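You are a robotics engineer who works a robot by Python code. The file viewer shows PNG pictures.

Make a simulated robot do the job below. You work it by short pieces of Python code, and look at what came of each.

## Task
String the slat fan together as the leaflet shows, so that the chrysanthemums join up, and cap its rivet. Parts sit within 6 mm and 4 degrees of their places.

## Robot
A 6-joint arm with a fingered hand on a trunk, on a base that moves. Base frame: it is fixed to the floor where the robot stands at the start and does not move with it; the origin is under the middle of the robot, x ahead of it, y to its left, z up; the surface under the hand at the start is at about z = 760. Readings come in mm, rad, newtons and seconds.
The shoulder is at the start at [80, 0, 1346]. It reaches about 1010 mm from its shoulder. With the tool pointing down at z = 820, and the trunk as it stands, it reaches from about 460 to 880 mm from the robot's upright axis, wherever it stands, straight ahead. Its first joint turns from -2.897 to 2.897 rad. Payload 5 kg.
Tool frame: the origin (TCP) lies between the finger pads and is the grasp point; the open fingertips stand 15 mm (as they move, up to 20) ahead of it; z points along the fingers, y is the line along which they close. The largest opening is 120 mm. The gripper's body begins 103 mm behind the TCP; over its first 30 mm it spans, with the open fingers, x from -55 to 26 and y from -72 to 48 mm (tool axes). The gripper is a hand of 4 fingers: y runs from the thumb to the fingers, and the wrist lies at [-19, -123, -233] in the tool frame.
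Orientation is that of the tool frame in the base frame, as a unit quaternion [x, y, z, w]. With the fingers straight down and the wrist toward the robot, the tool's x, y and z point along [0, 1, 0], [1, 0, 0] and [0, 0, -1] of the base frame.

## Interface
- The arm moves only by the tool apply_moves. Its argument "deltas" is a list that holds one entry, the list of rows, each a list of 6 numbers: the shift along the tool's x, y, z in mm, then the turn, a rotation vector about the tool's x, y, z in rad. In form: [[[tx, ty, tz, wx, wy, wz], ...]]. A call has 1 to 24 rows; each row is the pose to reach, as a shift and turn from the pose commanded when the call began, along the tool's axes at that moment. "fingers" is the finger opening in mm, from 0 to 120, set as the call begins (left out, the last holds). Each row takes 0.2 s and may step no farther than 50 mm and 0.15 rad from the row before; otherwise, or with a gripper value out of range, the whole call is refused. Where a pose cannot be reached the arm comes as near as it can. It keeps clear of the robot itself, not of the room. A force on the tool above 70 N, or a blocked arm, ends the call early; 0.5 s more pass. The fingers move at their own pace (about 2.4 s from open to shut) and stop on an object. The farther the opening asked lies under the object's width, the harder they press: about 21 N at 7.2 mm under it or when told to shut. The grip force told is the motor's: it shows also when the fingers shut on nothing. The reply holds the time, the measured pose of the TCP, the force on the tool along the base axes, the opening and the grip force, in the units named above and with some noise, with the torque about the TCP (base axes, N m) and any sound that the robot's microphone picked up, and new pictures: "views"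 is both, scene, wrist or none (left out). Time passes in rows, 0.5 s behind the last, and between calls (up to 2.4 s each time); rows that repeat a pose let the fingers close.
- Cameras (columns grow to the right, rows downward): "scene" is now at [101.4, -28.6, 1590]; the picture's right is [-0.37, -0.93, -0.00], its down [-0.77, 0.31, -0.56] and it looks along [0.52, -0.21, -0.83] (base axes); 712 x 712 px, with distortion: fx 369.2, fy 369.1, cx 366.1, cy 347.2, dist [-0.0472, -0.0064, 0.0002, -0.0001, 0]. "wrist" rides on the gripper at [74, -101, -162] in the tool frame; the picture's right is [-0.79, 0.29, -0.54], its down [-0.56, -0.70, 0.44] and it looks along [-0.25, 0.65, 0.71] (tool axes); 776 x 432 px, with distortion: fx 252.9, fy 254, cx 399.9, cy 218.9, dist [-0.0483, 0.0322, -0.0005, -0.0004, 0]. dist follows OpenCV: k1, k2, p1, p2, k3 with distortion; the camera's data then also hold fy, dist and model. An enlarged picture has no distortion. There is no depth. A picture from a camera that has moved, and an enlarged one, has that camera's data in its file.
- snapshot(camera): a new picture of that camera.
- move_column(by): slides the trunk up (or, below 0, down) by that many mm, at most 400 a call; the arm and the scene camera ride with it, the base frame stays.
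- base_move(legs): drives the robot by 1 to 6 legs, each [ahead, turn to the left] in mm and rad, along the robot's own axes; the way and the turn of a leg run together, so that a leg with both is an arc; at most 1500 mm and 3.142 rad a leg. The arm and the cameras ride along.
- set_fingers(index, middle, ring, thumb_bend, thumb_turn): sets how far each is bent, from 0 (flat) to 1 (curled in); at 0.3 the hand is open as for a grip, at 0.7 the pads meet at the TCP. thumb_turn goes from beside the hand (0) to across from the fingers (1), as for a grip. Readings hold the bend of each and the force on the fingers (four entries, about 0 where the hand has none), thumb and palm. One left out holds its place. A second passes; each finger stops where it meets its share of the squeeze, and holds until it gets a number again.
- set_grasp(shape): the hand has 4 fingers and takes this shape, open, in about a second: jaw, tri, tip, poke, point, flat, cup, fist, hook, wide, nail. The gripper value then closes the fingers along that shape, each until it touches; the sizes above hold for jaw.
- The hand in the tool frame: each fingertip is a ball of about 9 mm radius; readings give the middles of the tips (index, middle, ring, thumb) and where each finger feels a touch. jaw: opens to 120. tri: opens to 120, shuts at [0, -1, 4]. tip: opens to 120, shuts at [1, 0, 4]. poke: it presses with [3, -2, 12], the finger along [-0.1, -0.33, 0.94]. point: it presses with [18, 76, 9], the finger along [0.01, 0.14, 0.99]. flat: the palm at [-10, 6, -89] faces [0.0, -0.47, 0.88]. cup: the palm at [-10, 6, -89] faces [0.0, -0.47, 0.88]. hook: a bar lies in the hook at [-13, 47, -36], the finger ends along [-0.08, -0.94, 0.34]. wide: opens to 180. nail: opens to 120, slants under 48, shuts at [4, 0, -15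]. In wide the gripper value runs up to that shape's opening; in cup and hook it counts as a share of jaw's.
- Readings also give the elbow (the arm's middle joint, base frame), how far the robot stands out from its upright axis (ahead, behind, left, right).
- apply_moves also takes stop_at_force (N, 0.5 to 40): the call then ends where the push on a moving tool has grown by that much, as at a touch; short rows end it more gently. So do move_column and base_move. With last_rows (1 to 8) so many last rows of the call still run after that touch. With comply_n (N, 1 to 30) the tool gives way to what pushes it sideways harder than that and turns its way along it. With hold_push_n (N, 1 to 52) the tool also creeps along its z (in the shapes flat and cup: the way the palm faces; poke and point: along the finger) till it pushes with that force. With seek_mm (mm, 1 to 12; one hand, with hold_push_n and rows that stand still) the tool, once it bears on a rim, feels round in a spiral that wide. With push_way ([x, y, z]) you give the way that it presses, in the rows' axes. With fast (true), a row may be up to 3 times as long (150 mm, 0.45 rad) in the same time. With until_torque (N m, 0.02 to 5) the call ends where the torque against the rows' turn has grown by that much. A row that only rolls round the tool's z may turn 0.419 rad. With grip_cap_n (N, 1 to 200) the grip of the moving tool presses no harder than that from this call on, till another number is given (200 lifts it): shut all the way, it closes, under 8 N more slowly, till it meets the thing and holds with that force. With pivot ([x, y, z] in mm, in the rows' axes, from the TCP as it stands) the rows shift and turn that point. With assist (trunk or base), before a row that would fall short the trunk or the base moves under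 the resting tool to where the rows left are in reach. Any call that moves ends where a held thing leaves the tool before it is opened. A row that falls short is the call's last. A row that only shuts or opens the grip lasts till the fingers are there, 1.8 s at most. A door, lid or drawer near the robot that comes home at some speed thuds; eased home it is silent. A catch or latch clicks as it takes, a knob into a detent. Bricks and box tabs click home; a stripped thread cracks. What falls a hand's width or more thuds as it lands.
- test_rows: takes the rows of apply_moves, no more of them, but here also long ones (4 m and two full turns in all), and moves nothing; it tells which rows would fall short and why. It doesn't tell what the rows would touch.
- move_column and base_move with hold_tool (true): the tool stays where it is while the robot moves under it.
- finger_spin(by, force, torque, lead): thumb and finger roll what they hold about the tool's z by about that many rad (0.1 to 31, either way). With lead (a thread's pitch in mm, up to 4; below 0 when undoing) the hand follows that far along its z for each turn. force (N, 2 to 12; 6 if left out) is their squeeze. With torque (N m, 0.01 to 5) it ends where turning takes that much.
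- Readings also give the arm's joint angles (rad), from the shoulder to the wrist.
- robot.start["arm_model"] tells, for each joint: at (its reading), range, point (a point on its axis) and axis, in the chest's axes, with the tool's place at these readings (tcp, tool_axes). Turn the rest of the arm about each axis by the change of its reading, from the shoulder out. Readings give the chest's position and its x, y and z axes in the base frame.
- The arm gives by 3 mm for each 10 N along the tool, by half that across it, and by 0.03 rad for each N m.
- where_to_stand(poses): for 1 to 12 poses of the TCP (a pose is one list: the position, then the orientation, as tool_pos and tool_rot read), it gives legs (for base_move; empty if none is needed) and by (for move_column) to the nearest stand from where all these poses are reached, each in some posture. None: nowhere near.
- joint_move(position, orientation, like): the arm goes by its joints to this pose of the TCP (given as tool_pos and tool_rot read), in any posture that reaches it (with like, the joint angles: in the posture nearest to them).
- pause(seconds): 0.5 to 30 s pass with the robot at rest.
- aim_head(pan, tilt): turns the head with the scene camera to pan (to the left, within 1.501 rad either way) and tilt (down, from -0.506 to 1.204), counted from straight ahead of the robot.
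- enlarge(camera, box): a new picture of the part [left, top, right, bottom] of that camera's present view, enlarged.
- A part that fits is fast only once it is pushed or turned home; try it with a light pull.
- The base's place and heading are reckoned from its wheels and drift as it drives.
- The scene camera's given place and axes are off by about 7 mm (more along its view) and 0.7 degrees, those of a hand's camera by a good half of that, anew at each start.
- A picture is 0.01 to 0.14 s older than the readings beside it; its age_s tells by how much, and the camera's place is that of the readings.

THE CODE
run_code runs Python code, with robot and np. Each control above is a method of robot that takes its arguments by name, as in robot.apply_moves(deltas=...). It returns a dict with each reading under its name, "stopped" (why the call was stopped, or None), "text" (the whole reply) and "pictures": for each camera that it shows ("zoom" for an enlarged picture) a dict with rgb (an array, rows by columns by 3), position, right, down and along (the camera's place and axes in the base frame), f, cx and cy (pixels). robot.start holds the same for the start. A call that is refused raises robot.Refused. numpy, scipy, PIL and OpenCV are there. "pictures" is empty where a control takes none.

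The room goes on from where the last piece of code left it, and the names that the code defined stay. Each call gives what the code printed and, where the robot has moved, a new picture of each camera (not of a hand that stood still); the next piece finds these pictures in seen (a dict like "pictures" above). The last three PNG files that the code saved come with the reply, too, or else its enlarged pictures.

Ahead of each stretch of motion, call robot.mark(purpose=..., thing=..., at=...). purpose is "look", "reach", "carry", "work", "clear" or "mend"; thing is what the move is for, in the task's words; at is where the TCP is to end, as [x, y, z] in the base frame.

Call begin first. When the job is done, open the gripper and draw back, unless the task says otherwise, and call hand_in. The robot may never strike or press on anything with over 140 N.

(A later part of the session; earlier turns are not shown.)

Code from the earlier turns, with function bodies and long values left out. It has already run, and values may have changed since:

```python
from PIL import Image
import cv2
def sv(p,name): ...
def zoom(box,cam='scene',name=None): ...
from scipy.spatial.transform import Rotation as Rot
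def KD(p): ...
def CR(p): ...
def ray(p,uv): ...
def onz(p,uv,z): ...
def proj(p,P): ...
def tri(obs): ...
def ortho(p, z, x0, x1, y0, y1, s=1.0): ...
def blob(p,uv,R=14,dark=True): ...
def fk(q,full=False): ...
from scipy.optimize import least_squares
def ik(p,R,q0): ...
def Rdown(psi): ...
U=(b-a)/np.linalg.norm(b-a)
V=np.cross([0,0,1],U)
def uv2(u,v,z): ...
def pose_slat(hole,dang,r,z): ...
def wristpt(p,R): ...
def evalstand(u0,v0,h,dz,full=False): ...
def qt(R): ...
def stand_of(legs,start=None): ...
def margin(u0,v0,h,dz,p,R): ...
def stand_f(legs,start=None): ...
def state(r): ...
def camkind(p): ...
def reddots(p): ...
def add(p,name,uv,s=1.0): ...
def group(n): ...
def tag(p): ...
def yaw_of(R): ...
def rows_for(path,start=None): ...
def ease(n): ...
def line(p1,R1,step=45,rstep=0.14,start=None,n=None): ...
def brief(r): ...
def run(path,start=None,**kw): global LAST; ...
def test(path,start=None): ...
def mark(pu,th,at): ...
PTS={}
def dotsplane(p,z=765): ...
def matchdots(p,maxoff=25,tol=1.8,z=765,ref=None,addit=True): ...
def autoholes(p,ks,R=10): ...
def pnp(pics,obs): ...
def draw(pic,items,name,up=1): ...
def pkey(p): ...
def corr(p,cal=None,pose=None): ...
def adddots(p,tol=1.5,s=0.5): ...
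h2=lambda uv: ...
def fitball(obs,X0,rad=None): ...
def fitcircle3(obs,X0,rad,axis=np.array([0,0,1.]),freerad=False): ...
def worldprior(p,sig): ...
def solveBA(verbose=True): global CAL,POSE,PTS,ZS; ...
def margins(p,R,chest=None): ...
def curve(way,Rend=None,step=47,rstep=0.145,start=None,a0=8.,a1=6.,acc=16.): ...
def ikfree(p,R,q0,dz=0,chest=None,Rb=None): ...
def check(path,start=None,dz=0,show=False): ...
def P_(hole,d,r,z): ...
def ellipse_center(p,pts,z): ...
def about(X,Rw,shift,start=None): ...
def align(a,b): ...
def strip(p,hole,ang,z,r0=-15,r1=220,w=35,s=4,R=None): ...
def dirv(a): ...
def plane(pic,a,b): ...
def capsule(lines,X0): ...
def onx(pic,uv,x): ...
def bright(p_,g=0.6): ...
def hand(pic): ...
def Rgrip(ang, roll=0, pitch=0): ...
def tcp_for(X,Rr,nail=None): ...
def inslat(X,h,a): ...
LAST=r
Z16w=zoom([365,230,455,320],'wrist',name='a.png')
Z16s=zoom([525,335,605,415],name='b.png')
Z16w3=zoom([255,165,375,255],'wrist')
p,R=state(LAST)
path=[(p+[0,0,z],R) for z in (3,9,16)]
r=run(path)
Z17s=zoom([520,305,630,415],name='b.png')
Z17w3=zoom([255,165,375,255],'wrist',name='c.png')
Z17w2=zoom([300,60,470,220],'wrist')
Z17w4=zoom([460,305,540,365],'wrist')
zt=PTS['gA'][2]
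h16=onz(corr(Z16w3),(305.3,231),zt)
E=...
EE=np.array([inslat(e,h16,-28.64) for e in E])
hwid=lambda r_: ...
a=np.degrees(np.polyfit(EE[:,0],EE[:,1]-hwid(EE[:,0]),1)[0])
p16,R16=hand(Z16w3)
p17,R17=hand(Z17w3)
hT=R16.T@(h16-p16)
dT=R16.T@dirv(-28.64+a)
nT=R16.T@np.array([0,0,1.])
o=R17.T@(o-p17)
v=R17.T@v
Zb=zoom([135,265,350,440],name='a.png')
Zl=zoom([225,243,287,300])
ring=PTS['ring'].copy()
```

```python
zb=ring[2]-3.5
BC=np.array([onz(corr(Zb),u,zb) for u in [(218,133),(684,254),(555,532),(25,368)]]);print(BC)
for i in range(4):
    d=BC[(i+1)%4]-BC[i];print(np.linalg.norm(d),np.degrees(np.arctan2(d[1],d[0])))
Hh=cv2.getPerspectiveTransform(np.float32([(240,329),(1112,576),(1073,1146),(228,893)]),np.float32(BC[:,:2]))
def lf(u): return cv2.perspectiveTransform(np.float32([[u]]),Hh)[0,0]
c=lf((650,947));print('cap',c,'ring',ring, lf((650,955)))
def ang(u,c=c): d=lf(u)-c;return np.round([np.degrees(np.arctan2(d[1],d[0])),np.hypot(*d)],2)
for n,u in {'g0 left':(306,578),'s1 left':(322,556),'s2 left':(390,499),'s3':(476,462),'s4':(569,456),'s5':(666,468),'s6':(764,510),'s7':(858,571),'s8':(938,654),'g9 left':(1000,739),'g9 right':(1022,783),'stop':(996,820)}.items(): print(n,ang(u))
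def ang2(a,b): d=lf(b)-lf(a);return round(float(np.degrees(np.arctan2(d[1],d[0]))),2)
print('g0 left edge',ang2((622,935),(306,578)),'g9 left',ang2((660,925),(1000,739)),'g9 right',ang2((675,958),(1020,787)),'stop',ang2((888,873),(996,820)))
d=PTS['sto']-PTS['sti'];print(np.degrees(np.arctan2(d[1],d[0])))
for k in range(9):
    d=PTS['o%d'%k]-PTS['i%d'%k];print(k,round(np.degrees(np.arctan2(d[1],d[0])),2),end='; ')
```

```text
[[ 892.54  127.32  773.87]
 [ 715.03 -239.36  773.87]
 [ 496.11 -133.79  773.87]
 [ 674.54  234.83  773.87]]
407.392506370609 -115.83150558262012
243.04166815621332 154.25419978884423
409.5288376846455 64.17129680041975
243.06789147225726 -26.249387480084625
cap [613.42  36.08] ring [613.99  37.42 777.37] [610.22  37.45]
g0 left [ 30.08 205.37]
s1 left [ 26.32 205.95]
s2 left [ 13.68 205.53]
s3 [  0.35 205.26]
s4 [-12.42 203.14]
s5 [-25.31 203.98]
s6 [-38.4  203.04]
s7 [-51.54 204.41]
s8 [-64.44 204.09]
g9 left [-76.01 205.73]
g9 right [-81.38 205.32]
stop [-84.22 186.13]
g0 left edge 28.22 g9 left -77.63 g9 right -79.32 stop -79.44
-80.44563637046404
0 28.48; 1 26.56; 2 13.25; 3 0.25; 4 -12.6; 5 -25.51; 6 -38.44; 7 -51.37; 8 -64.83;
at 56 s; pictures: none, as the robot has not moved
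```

```python
TH0=-25.85;ANG={k:TH0+(4.5-k)*13 for k in range(1,9)};ANG[0]=27.05;ANG[9]=-78.75
def frame(d,n):
    n=n/np.linalg.norm(n);d=d-(d@n)*n;d/=np.linalg.norm(d);return np.stack([d,np.cross(n,d),n],1)
def tool_for(hT,FT,hole,ang):
    Rw=frame(dirv(ang),np.array([0,0,1.]))@FT.T;return np.array(hole)-Rw@hT,Rw
hT=np.array([89.6,-5.2,0.]);FT=frame(dT,nT);pin=PTS['pin'].copy()
tp,Rt=tool_for(hT,FT,pin+[0,0,10],27.7);print(tp,yaw_of(Rt),Rt[:,2])
for z in (0,-37): print(ikfree(tp+[0,0,z],Rt,np.array([-1,1,0,.6,.6,-1.7,-1.7])))
def sweep(path,hT,FT):
    out=[]
    for p,R in path:
        h=p+R@hT;e=h+210*(R@FT[:,0]);out.append([h@U,h@V,h[2],e@U,e@V,e[2]])
    return np.array(out)
st=hand(Z17w3)
path=curve([(535,-680,801,51),(625,-430,818,42),(655,-150,826,66),(672,10,825,100),(tp[0],tp[1],tp[2],yaw_of(Rt))],Rend=Rt,start=st)
check(path,show=True);print(sweep(path,hT,FT))
```

```text
[692.54  80.72 817.06] 115.52443613751502 [-0.03  0.06 -1.  ]
(array([-1.06,  0.95,  0.  ,  0.8 ,  0.73, -1.8 , -1.55]), array([  32.35,    0.21, 1019.99]))
(array([-1.06,  0.95,  0.  ,  0.69,  0.71, -1.72, -1.62]), array([  21.95,    0.29, 1019.43]))
[ 511.72 -719.78  789.64] 60 [ 0.29  0.96  0.    0.7   0.66 -1.97 -1.92] [  22.66    0.03 1022.97]
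[ 520.11 -707.02  794.48] 56 [ 0.28  0.89  0.    0.85  0.7  -1.99 -1.8 ] [ 38.14   0.02 999.85]
[ 537.24 -675.56  801.67] 51 [ 0.25  0.79  0.    1.07  0.75 -1.99 -1.61] [ 67.96   0.02 966.91]
[ 556.4  -635.14  806.27] 48 [ 0.19  0.71  0.    1.24  0.77 -1.99 -1.46] [ 96.84   0.02 941.93]
[ 574.13 -593.93  809.56] 46 [ 0.13  0.64  0.    1.37  0.78 -1.97 -1.34] [122.94   0.04 923.01]
[ 590.42 -552.09  812.2 ] 44 [ 0.06  0.58  0.    1.49  0.78 -1.95 -1.23] [146.69   0.06 908.03]
[ 604.99 -509.6   814.46] 43 [-0.01  0.54  0.    1.58  0.77 -1.93 -1.14] [168.29   0.08 895.89]
[ 617.3  -466.39  816.46] 42 [-0.09  0.49  0.    1.66  0.75 -1.9  -1.05] [188.01   0.1  885.87]
[ 626.26 -422.37  818.31] 42 [-0.17  0.45  0.    1.73  0.73 -1.88 -0.97] [206.39   0.12 877.35]
[ 632.65 -377.88  820.09] 43 [-0.25  0.43  0.    1.79  0.71 -1.87 -0.92] [220.59   0.13 871.4 ]
[ 637.85 -333.24  821.78] 46 [-0.33  0.41  0.    1.82  0.7  -1.87 -0.88] [229.32   0.14 868.17]
[ 642.3 -288.5  823.3] 50 [-0.41  0.4   0.    1.84  0.69 -1.86 -0.87] [232.92   0.14 867.2 ]
[ 646.33 -243.72  824.6 ] 54 [-0.5   0.41  0.    1.83  0.69 -1.86 -0.86] [231.5    0.14 868.34]
[ 650.27 -198.93  825.56] 60 [-0.58  0.43  0.    1.81  0.69 -1.86 -0.87] [225.05   0.15 871.6 ]
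[ 654.56 -154.16  826.  ] 65 [-0.67  0.45  0.    1.76  0.7  -1.85 -0.89] [213.4    0.15 877.17]
[ 658.92 -109.77  825.95] 73 [-0.75  0.49  0.    1.69  0.71 -1.85 -0.94] [194.81   0.15 886.37]
[662.25 -72.15 825.8 ] 81 [-0.81  0.55  0.    1.6   0.73 -1.86 -1.02] [172.14   0.14 898.64]
[665.46 -38.78 825.56] 88 [-0.87  0.61  0.    1.49  0.74 -1.87 -1.11] [147.56   0.13 913.46]
[669.49  -5.88 825.22] 96 [-0.93  0.67  0.    1.36  0.75 -1.88 -1.21] [120.39   0.13 932.11]
[676.19  30.06 824.03] 104 [-0.98  0.76  0.    1.19  0.75 -1.87 -1.32] [ 88.18   0.14 957.96]
[684.75  59.38 820.54] 111 [-1.03  0.85  0.    1.    0.74 -1.84 -1.44] [ 57.25   0.17 987.99]
[690.79  76.17 817.83] 115 [-1.05  0.92  0.    0.85  0.73 -1.81 -1.53] [  37.8     0.2  1012.03]
[692.54  80.72 817.06] 116 [-1.06  0.95  0.    0.8   0.73 -1.8  -1.55] [  32.35    0.21 1019.99]
23 rows; min margins [ 22.66   0.02 867.2 ] [ 0  2 11]
every row is in reach
[[ 403.13  696.75  789.76  404.07  906.75  790.04]
 [ 381.59  698.41  794.61  397.4   907.82  794.88]
 [ 337.38  699.92  801.8   372.78  906.92  802.06]
 [ 288.23  699.01  806.4   333.99  903.96  806.65]
 [ 240.33  696.38  809.7   293.46  899.55  809.93]
 [ 193.33  692.09  812.35  251.98  893.73  812.57]
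 [ 147.19  685.85  814.61  209.85  886.29  814.82]
 [ 102.1   677.11  816.62  167.28  876.74  816.81]
 [  58.65  664.79  818.48  124.46  864.22  818.65]
 [  18.15  649.33  820.27   79.54  850.16  820.43]
 [ -19.72  632.24  821.96   32.07  835.76  822.1 ]
 [ -55.6   614.35  823.49  -17.42  820.85  823.62]
 [ -89.99  596.34  824.79  -68.58  805.25  824.91]
 [-123.29  578.84  825.75 -121.15  788.83  825.86]
 [-156.    562.48  826.2  -174.87  771.63  826.29]
 [-186.41  547.74  826.16 -231.01  752.95  826.23]
 [-209.43  537.03  826.01 -282.    734.09  826.08]
 [-229.26  529.78  825.78 -328.39  714.91  825.83]
 [-249.91  524.97  825.44 -373.69  694.62  825.48]
 [-275.51  522.51  824.26 -421.57  673.4   824.28]
 [-298.79  524.08  820.78 -460.82  657.66  820.79]
 [-313.01  526.35  818.07 -483.37  649.14  818.07]
 [-316.96  527.12  817.3  -489.47  646.87  817.3 ]]
at 56 s; pictures: scene, wrist
```

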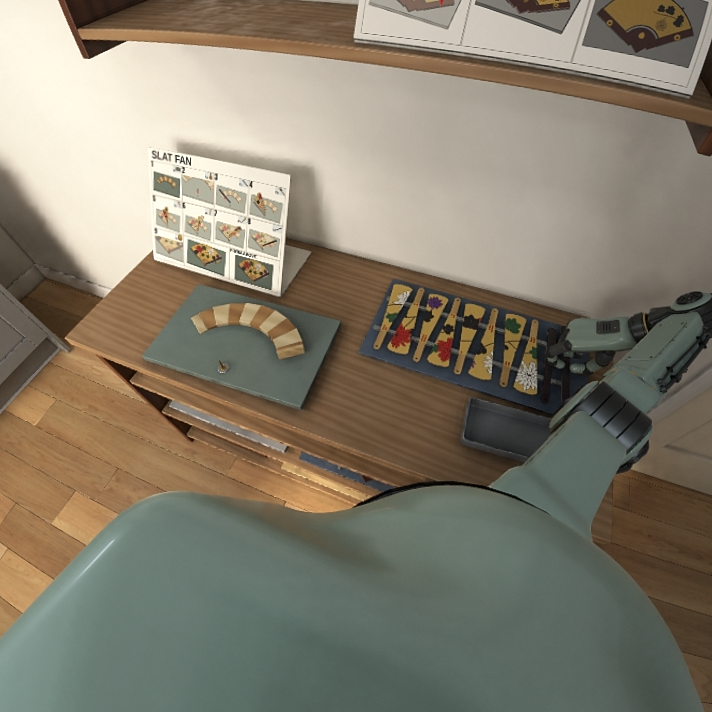

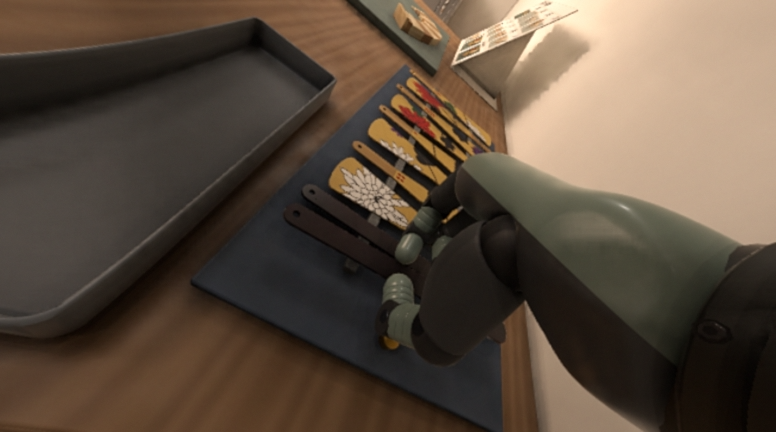

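```python
mark('carry','first guard',tp)
r=run(path,start=st);print(r['fingertips'],r.get('touch'))
def boxaround(cam,P,w,h=None):
    pic=robot.snapshot(camera=cam)['pictures'][cam];u=proj(corr(pic),P)[0];h=w if h is None else h
    W_,H_=pic['rgb'].shape[1],pic['rgb'].shape[0]
    l=int(np.clip(u[0]-w/2,0,W_-w));t=int(np.clip(u[1]-h/2,0,H_-h));return [l,t,l+w,t+h]
Z18w=zoom(boxaround('wrist',pin+[0,0,-8],125,70),'wrist');Z18s=zoom(boxaround('scene',pin+[25,15,0],90));Z18w2=zoom([255,165,635,432],'wrist',name='c.png')
p,R=hand(Z18w);print(p,tp,yaw_of(R))
items=[('circ',ring,13),('line',[ring,pin]),('circ',p+R@hT,2.4)]
draw(Z18w,items,'a.png',2);draw(Z18s,items,'b.png',2)
```

```text
{'time': 60.6, 'tool_pos': [694.1, 80.8, 815.9], 'wrist_force': [0.2, 0.1, 0.0], 'wrist_torque': [0.0, -0.01, -0.02], 'gripper_width': 10.1, 'gripper_force': 6.4, 'finger forces': [6.1, 0.0, 0.0, 0.0, 6.0, 0.0], 'joint angles': [-1.06, 0.94, 0.0, 0.8, 0.72, -1.79, -1.56]} yaw 115.54 z-axis [ -29.7   58.8 -997.8] chest z 1226.2 stopped None
['touch: [[-0.7, 7.6, -6.7], -, -, [-0.8, -10.7, -5.2]]', "joints allow a turn about the tool's z of: [3.665, -0.175]"]
[[5.0, 14.8, -14.6], [-11.7, -2.4, -69.2], [-33.2, -5.8, -78.2], [3.9, -17.3, -16.2]] [[-0.7, 7.6, -6.7], None, None, [-0.8, -10.7, -5.2]]
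[692.04  81.32 816.1 ] [692.54  80.72 817.06] 115.49099834988739
at 61 s; pictures: scene, wrist, c.png, a.png, b.png
```

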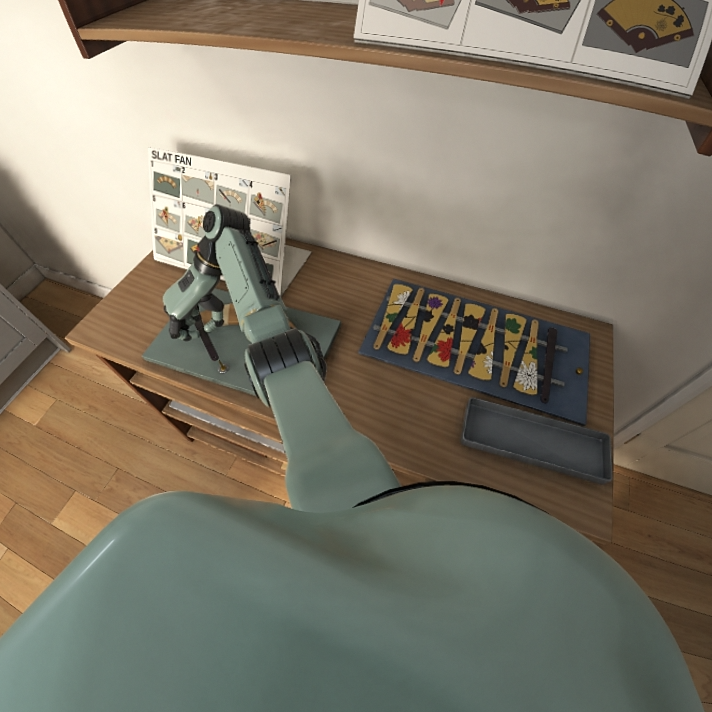

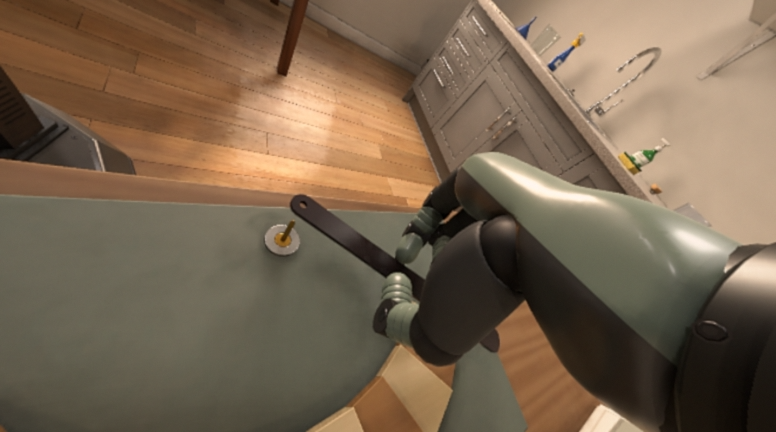

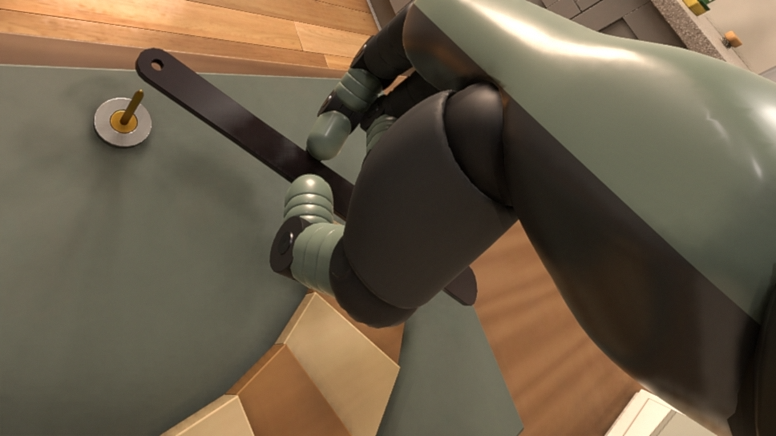

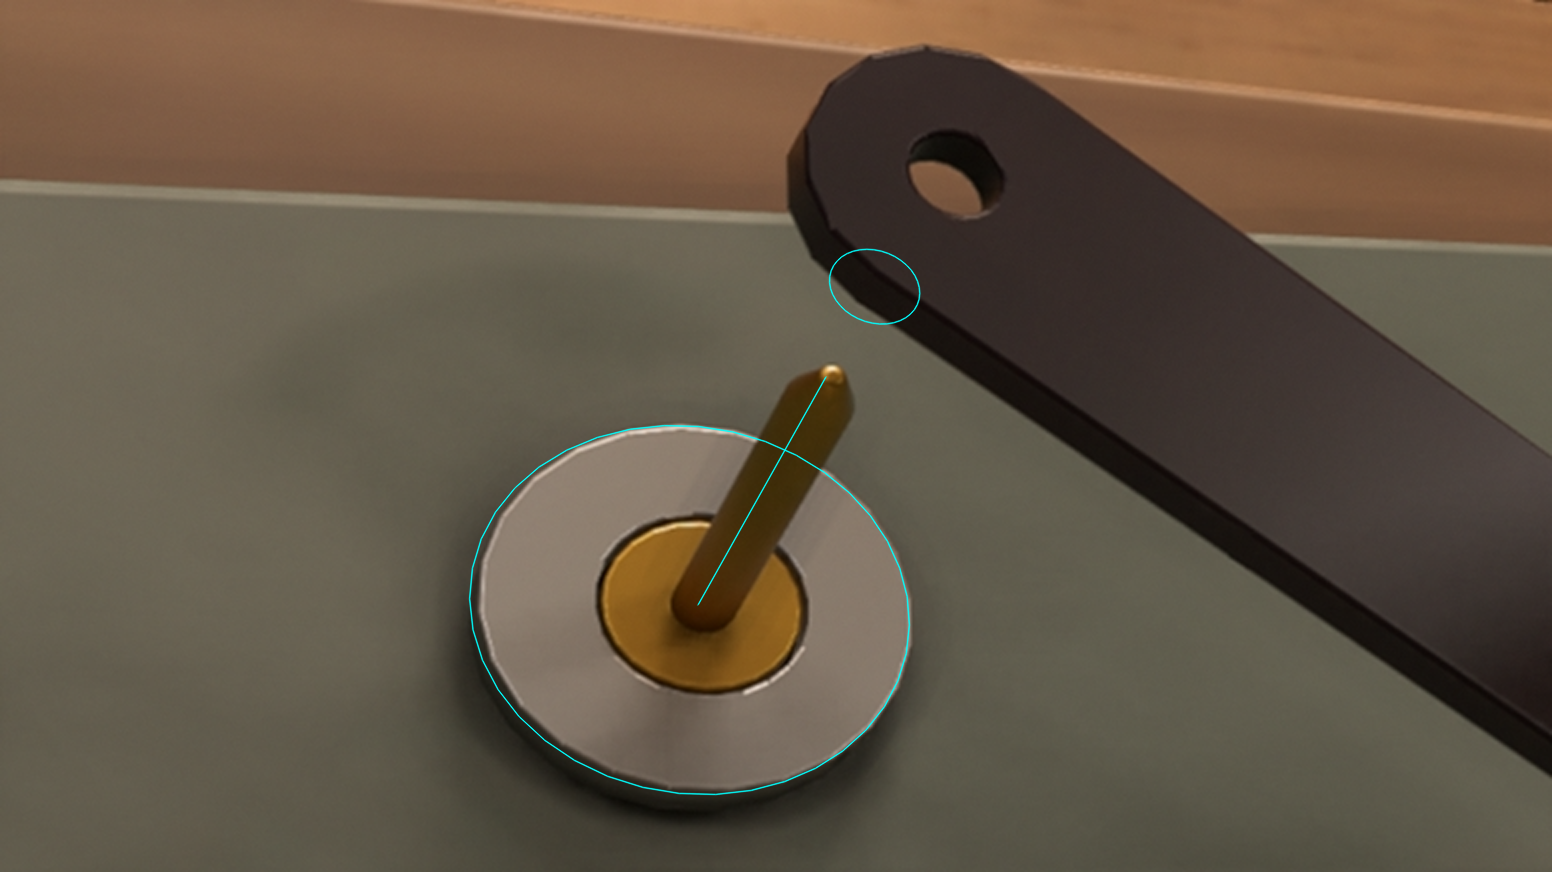

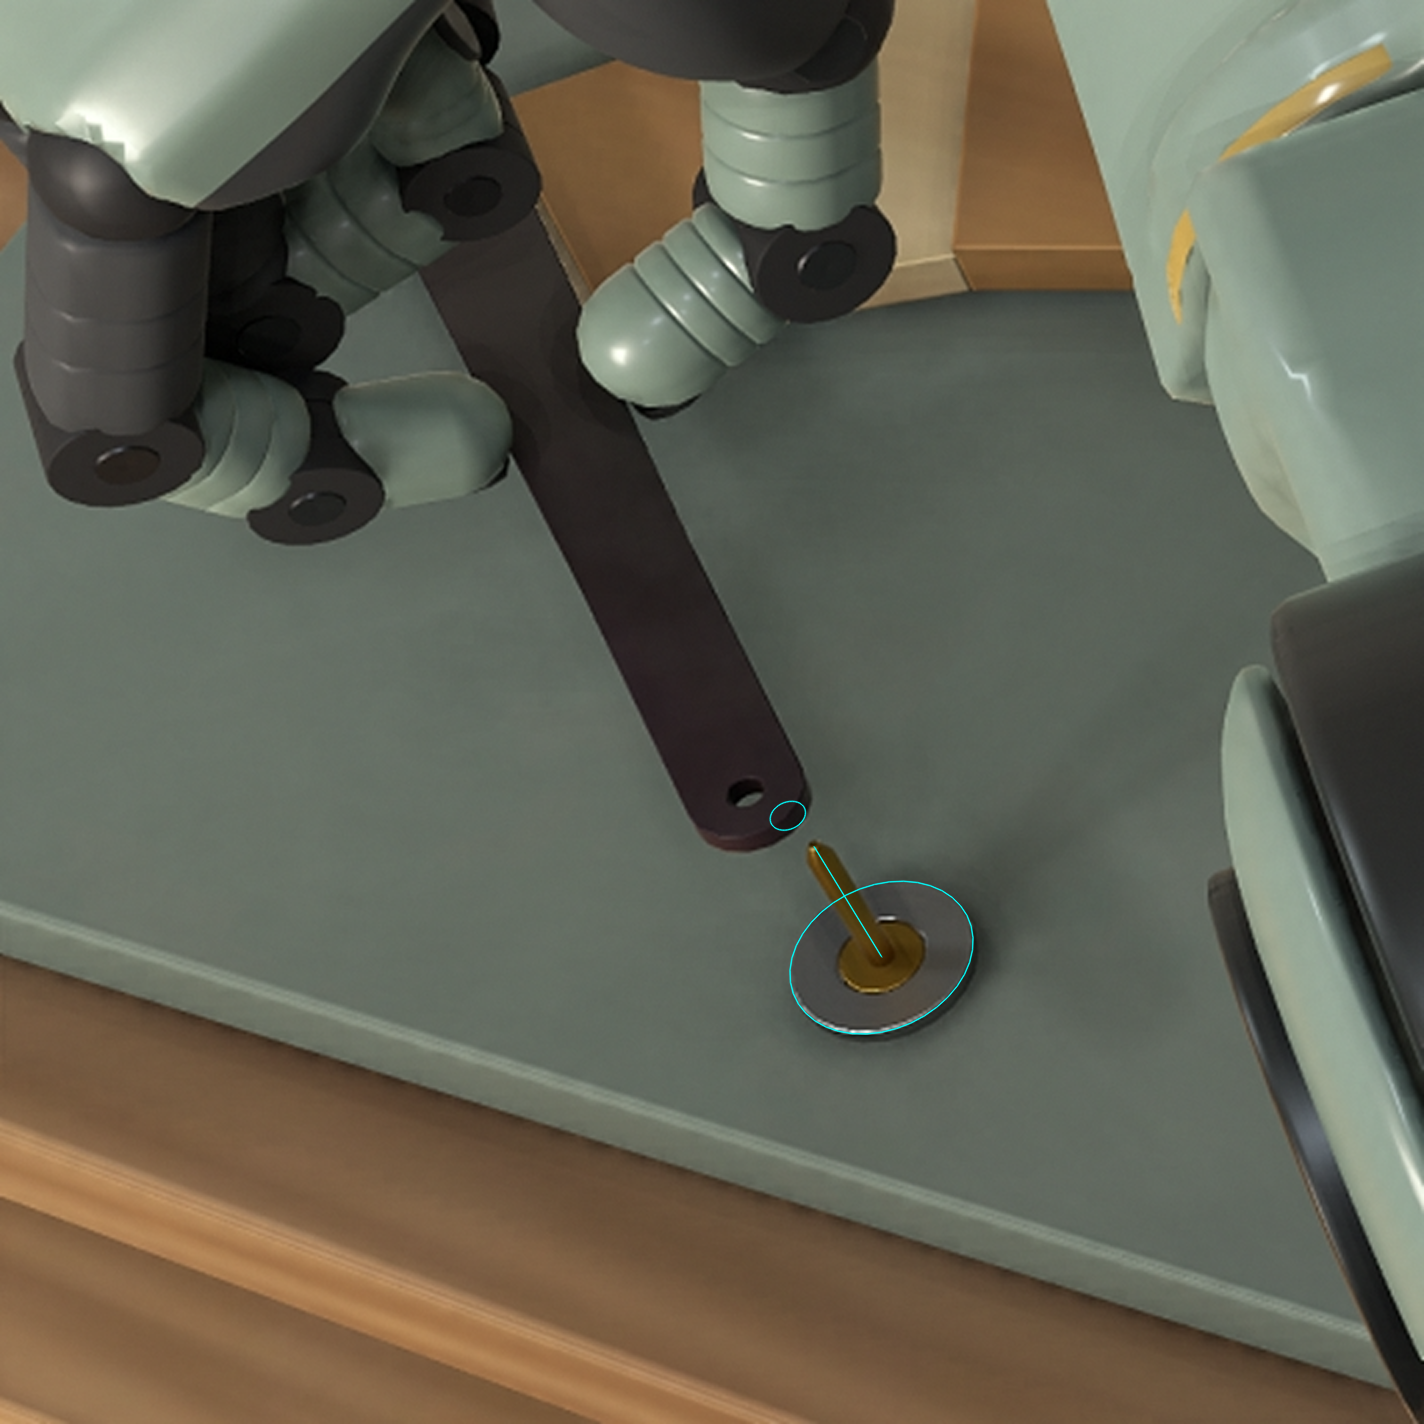

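```python
add(Z18w,'pin',h2((832,375)),0.7);add(Z18w,'ring',h2((703.5,603.5)),0.7);add(Z18s,'pin',h2((814,846)),0.7);add(Z18s,'ring',h2((881.5,956.5)),0.7)
for n,uv in {'i2':(315,292),'o2':(400,367),'i3':(284,343),'i4':(238,396),'bA':(522,431)}.items():
    print(n,uv,proj(corr(Z18w2),PTS[n])[0])
def hw_guard(r_): return 8+2.75*np.clip(r_,0,201)/201
def hw_slat(r_): return 8+17.5*np.clip(r_-48,0,200)/153
def fitpart(obs,h0,F0,hw,th,prior=None):
    """obs: (pic,kind,[uv]) kind: hole,holec,L,R,Lb,Rb,end, or ('pt',local xyz)"""
    rs=[(k,ray(corr(pp),uv),pp['f']) for pp,k,uvs in obs for uv in uvs]
    def f(x):
        h=h0+x[:3];F=F0@Rot.from_rotvec(x[3:]*1e-2).as_matrix();res=[]
        for k,(o,v),ff in rs:
            ol=F.T@(o-h);vl=F.T@v
            if isinstance(k,tuple):
                e=np.cross(np.array(k)-ol,vl);D=np.linalg.norm(ol);res+=list(e*ff/D);continue
            z=-th if k.endswith('b') else 0;t=(z-ol[2])/vl[2];P=ol+t*vl;sc=ff/t*0.8
            if k=='hole': res.append((np.hypot(P[0],P[1])-2.4)*sc)
            elif k=='end': res.append((np.hypot(P[0],P[1])-8)*sc)
            elif k[0]=='L': res.append((P[1]-hw(P[0]))*sc)
            elif k[0]=='R': res.append((P[1]+hw(P[0]))*sc)
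        return np.r_[res,x[3:]*[0.15,0.05,0.05]]
    s=least_squares(f,np.zeros(6),loss='soft_l1',f_scale=1.5);x=s.x
    sdv=np.sqrt(np.diag(np.linalg.inv(s.jac.T@s.jac)))
    h=h0+x[:3];F=F0@Rot.from_rotvec(x[3:]*1e-2).as_matrix()
    print('hole-pin',h-pin,'ang %.2f pitch(far end up) %.2f roll(left up) %.2f'%(np.degrees(np.arctan2(F[1,0],F[0,0])),np.degrees(np.arcsin(F[2,0])),np.degrees(np.arcsin(F[2,1]))),'rms %.2f'%np.sqrt((s.fun**2).mean()),'sd',sdv)
    return h,F,s.fun
sd=solveBA(0);pin=PTS['pin'].copy();ring=PTS['ring'].copy();p,R=hand(Z18w)
H2=lambda L:[h2(u) for u in L]
obs=[(Z18w,(0,0,0),H2([(956,174)])),(Z18s,(0,0,0),H2([(745,792)])),(Z18w,'L',H2([(1020,76),(1250,237),(1550,451)])),(Z18w,'Rb',H2([(860,302),(1200,535),(1550,774)])),
 (Z18s,'L',H2([(696,823),(600,630),(515,455),(425,280)])),(Z18s,'R',H2([(803,768),(720,595),(632,410),(545,225)])),(Z18w2,'Rb',[(446,292),(465,305)])]
h,F,res=fitpart(obs,p+R@hT,R@FT,hw_guard,3);print(res)
print(R.T@(h-p),R.T@F)
```

```text
i2 (315, 292) [315.09 292.8 ]
o2 (400, 367) [400.17 368.02]
i3 (284, 343) [285.11 344.7 ]
i4 (238, 396) [236.14 395.29]
bA (522, 431) [524.34 429.49]
hole-pin [-1.65  3.37 17.28] ang 25.14 pitch(far end up) -3.57 roll(left up) 0.17 rms 0.83 sd [0.13 0.17 0.26 1.58 0.64 0.36]
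[-0.12  0.05  0.04  0.58 -0.18  0.53  0.28  0.57 -0.75 -1.53 -0.02  1.95 -0.9  -0.97 -1.69 -0.9   0.28  0.8   1.12  1.14 -0.6  -0.42  0.07  0.32 -0.22]
[89.24 -1.5  -8.21] [[-1.   -0.01 -0.06]
 [-0.01  1.    0.06]
 [ 0.06  0.06 -1.  ]]
at 61 s; pictures: none, as the robot has not moved
```

```python
st=hand(Z18w);p,R=st;hT=R.T@(h-p);FT=R.T@F
tp,Rt=tool_for(hT,FT,pin+[0,0,5.5],27.7)
path=line(tp,Rt,step=5,rstep=0.035,start=st);print(len(path),tp-p)
mark('carry','first guard',tp)
r=run(path,start=st);print(r['fingertips'],r.get('touch'))
Z19w=zoom(boxaround('wrist',pin+[0,0,-8],125,70),'wrist');Z19s=zoom(boxaround('scene',pin+[25,15,0],90));Z19w2=zoom([255,165,635,432],'wrist',name='c.png')
p,R=hand(Z19w);print(p,tp,yaw_of(R))
def partitems(h,F,hw):
    t=np.linspace(0,2*np.pi,40);rr=np.array([0,48,201.])
    out=[('line',h+2.4*(np.outer(np.cos(t),F[:,0])+np.outer(np.sin(t),F[:,1])))]
    for s_ in (1,-1): out.append(('line',h+np.outer(rr,F[:,0])+s_*np.outer(hw(rr),F[:,1])))
    return out
items=[('circ',ring,13),('line',[ring,pin])]+partitems(p+R@hT,R@FT,hw_guard)
draw(Z19w,items,'a.png',2);draw(Z19s,items,'b.png',2);draw(Z19w2,items,'c.png',2)
```

```text
4 [ 0.1   0.3  -6.21]
{'time': 61.8, 'tool_pos': [694.7, 80.5, 810.4], 'wrist_force': [0.2, 0.3, 0.3], 'wrist_torque': [-0.01, -0.02, -0.01], 'gripper_width': 11.0, 'gripper_force': 7.1, 'finger forces': [6.6, 0.0, 0.0, 0.1, 6.3, 0.1], 'joint angles': [-1.06, 0.91, 0.0, 0.85, 0.72, -1.78, -1.62]} yaw 118.37 z-axis [  23.1   80.  -996.5] chest z 1226.2 stopped None
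['touch: [[0.5, 8.5, -6.4], -, -, [-1.5, -9.3, -6.7]]', "joints allow a turn about the tool's z of: [3.84, -0.349]"]
[[4.9, 15.2, -14.3], [-11.7, -2.4, -69.2], [-33.2, -5.8, -78.2], [2.9, -15.9, -17.3]] [[0.5, 8.5, -6.4], None, None, [-1.5, -9.3, -6.7]]
[693.12  81.4  810.98] [692.02  81.41 809.82] 118.31735993688386
at 62 s; pictures: scene, wrist, a.png, b.png, c.png
```

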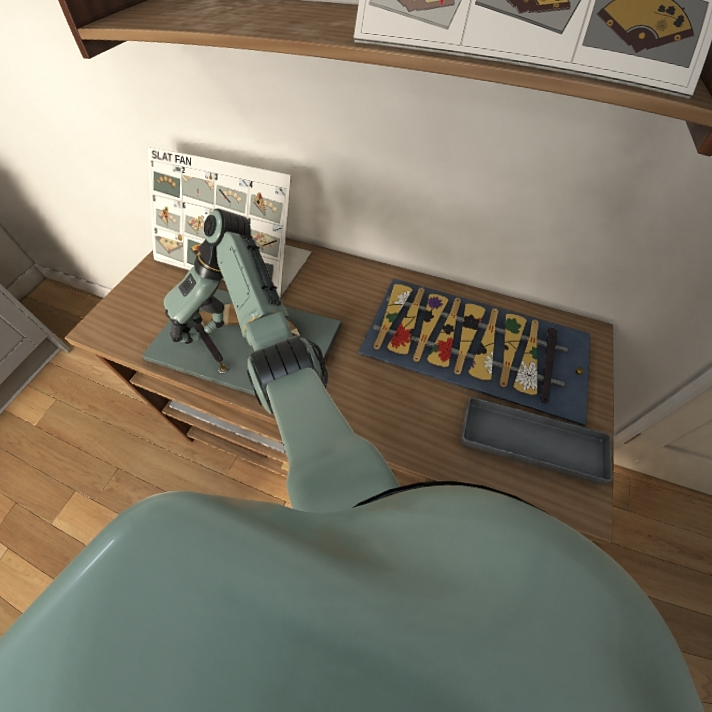

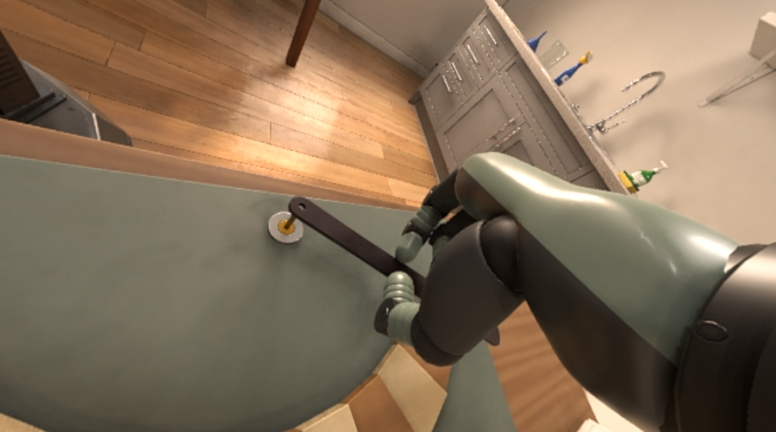

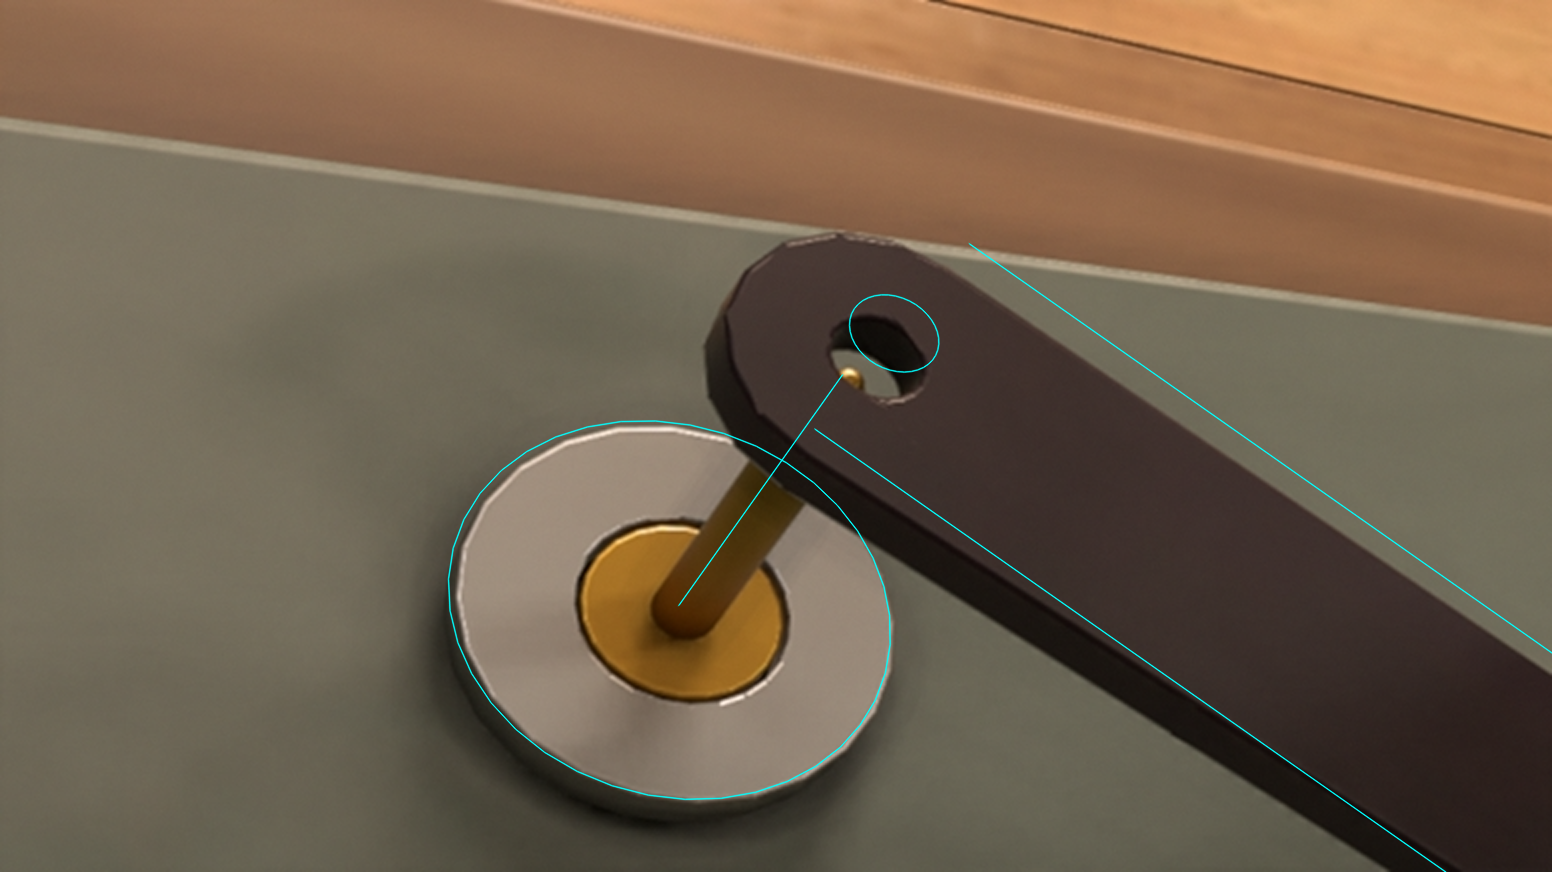

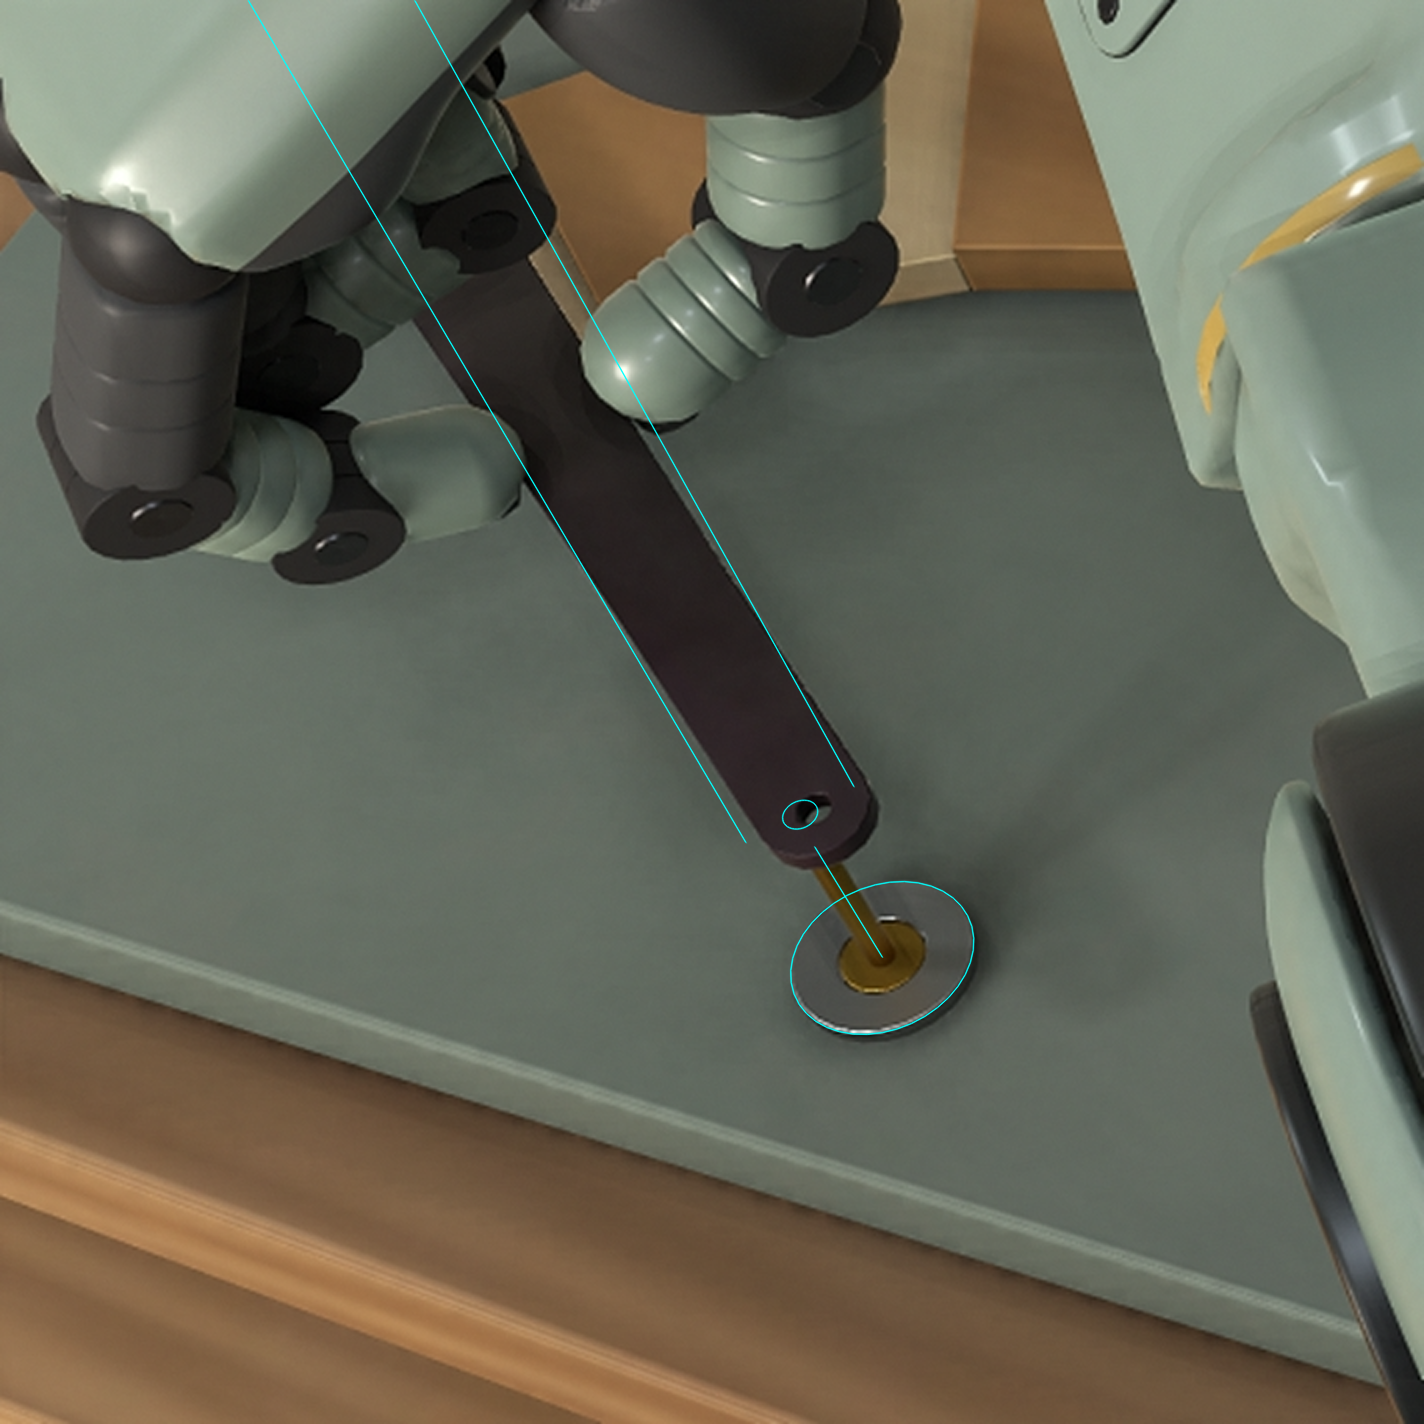

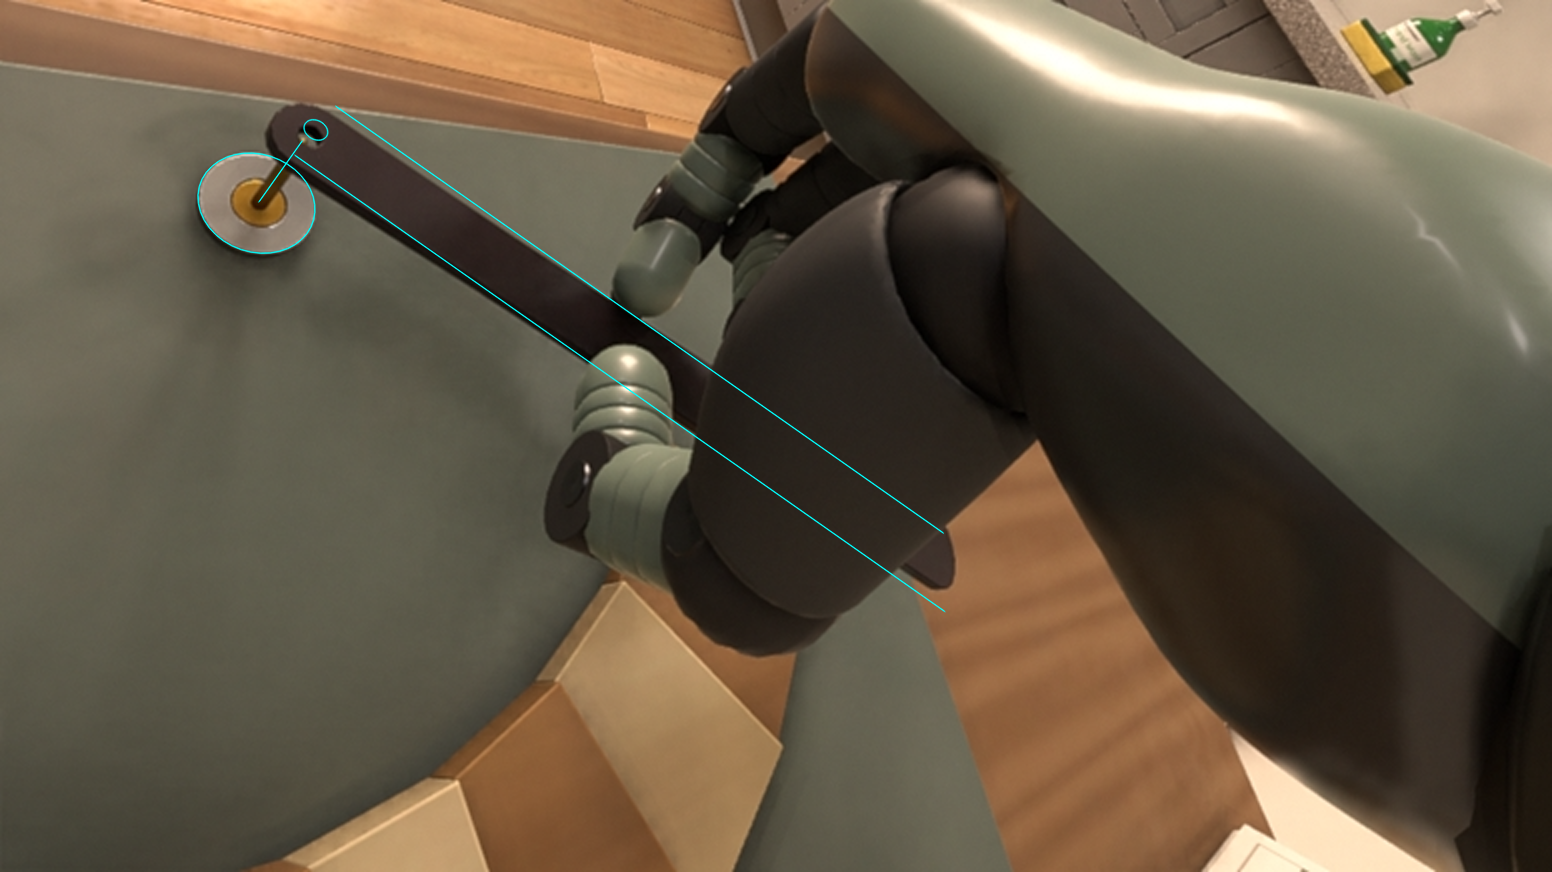

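```python
add(Z19w,'pin',h2((850,378)),0.7);add(Z19w,'ring',h2((684,609)),0.7);add(Z19s,'ring',h2((882,956.5)),0.7)
for n,uv in {'i2':(624,583),'o2':(783,746),'i3':(560,682),'i4':(459,782)}.items(): add(Z19w2,n,h2(uv),1.5)
sd=solveBA(0);pin=PTS['pin'].copy();ring=PTS['ring'].copy();p,R=hand(Z19w)
obs=[(Z19w,(0,0,0),H2([(878,360)])),(Z19s,(0,0,0),H2([(813,809)])),(Z19w,'L',H2([(950,272),(1250,471),(1550,673)])),(Z19w,'Rb',H2([(805,503),(1100,688),(1385,870)])),
 (Z19s,'L',H2([(765,843),(650,667),(530,488),(415,322)])),(Z19s,'R',H2([(865,778),(750,602),(640,432),(530,262)])),(Z19w2,'Rb',H2([(903,569),(937,588)]))]
h,F,res=fitpart(obs,p+R@hT,R@FT,hw_guard,3);print(res)
print(R.T@(h-p),R.T@F)
```

```text
hole-pin [ 1.88 -1.88  6.42] ang 30.28 pitch(far end up) -0.40 roll(left up) -4.72 rms 0.97 sd [0.12 0.16 0.25 1.47 0.61 0.35]
[ 0.03  0.05  0.04  0.35 -0.14  0.28  1.14  0.2  -2.12 -1.96  0.25  1.18 -0.24 -1.43 -1.79 -1.06  0.25  0.82  1.05  1.27 -0.28  0.76 -1.16  0.03  0.22]
[88.98 -3.7  -8.5 ] [[-1.    0.04 -0.06]
 [ 0.03  0.99  0.14]
 [ 0.07  0.14 -0.99]]
at 62 s; pictures: none, as the robot has not moved
```

```python
st=hand(Z19w);p,R=st;hT=R.T@(h-p);FT=R.T@F
Rt=Rot.from_rotvec([0,0,np.radians(-1.8)]).as_matrix()@R
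def holepath(zs,R0,R1,h0,hT,nlat=2,xy=None):
    xy=pin[:2] if xy is None else xy
    w=Rot.from_matrix(R0.T@R1).as_rotvec();out=[]
    for i,z in enumerate(zs):
        t=min(1,(i+1)/nlat);Ri=R0@Rot.from_rotvec(t*w).as_matrix();X=np.r_[h0[:2]+t*(xy-h0[:2]),pin[2]+z];out.append((X-Ri@hT,Ri))
    return out
path=holepath([5.8,4.8,3,0.5,-2,-3.5],R,Rt,h,hT)
mark('carry','first guard',path[-1][0])
r=run(path,start=st,stop_at_force=2.5);print(r['fingertips'],r.get('touch'))
Z20w=zoom(boxaround('wrist',pin+[0,0,-8],125,70),'wrist');Z20s=zoom(boxaround('scene',pin+[25,15,0],90));Z20w2=zoom([255,165,635,432],'wrist')
p,R=hand(Z20w);print(p,path[-1][0],yaw_of(R))
items=[('circ',ring,13),('line',[ring,pin])]+partitems(p+R@hT,R@FT,hw_guard)
draw(Z20w,items,'a.png',2);draw(Z20s,items,'b.png',2);draw(Z20w2,items,'c.png',2)
```

```text
{'time': 63.5, 'tool_pos': [695.4, 79.3, 798.7], 'wrist_force': [-0.2, 0.6, -0.4], 'wrist_torque': [0.05, 0.01, -0.03], 'gripper_width': 9.7, 'gripper_force': 7.1, 'finger forces': [6.5, 0.0, 0.0, 0.1, 6.1, 0.0], 'joint angles': [-1.06, 0.89, 0.0, 0.86, 0.72, -1.76, -1.6]} yaw 116.47 z-axis [  24.9   77.7 -996.7] chest z 1226.2 stopped None
['touch: [[-0.5, 8.8, -5.6], -, -, [-2.2, -8.1, -7.7]]', "joints allow a turn about the tool's z of: [3.665, -0.349]"]
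[[4.2, 14.9, -12.6], [-11.7, -2.4, -69.2], [-33.2, -5.8, -78.2], [2.9, -15.9, -17.3]] [[-0.5, 8.8, -5.6], None, None, [-2.2, -8.1, -7.7]]
[692.61  80.86 801.39] [692.21  80.87 800.97] 116.33940731473325
at 63 s; pictures: scene, wrist, a.png, b.png, c.png
```

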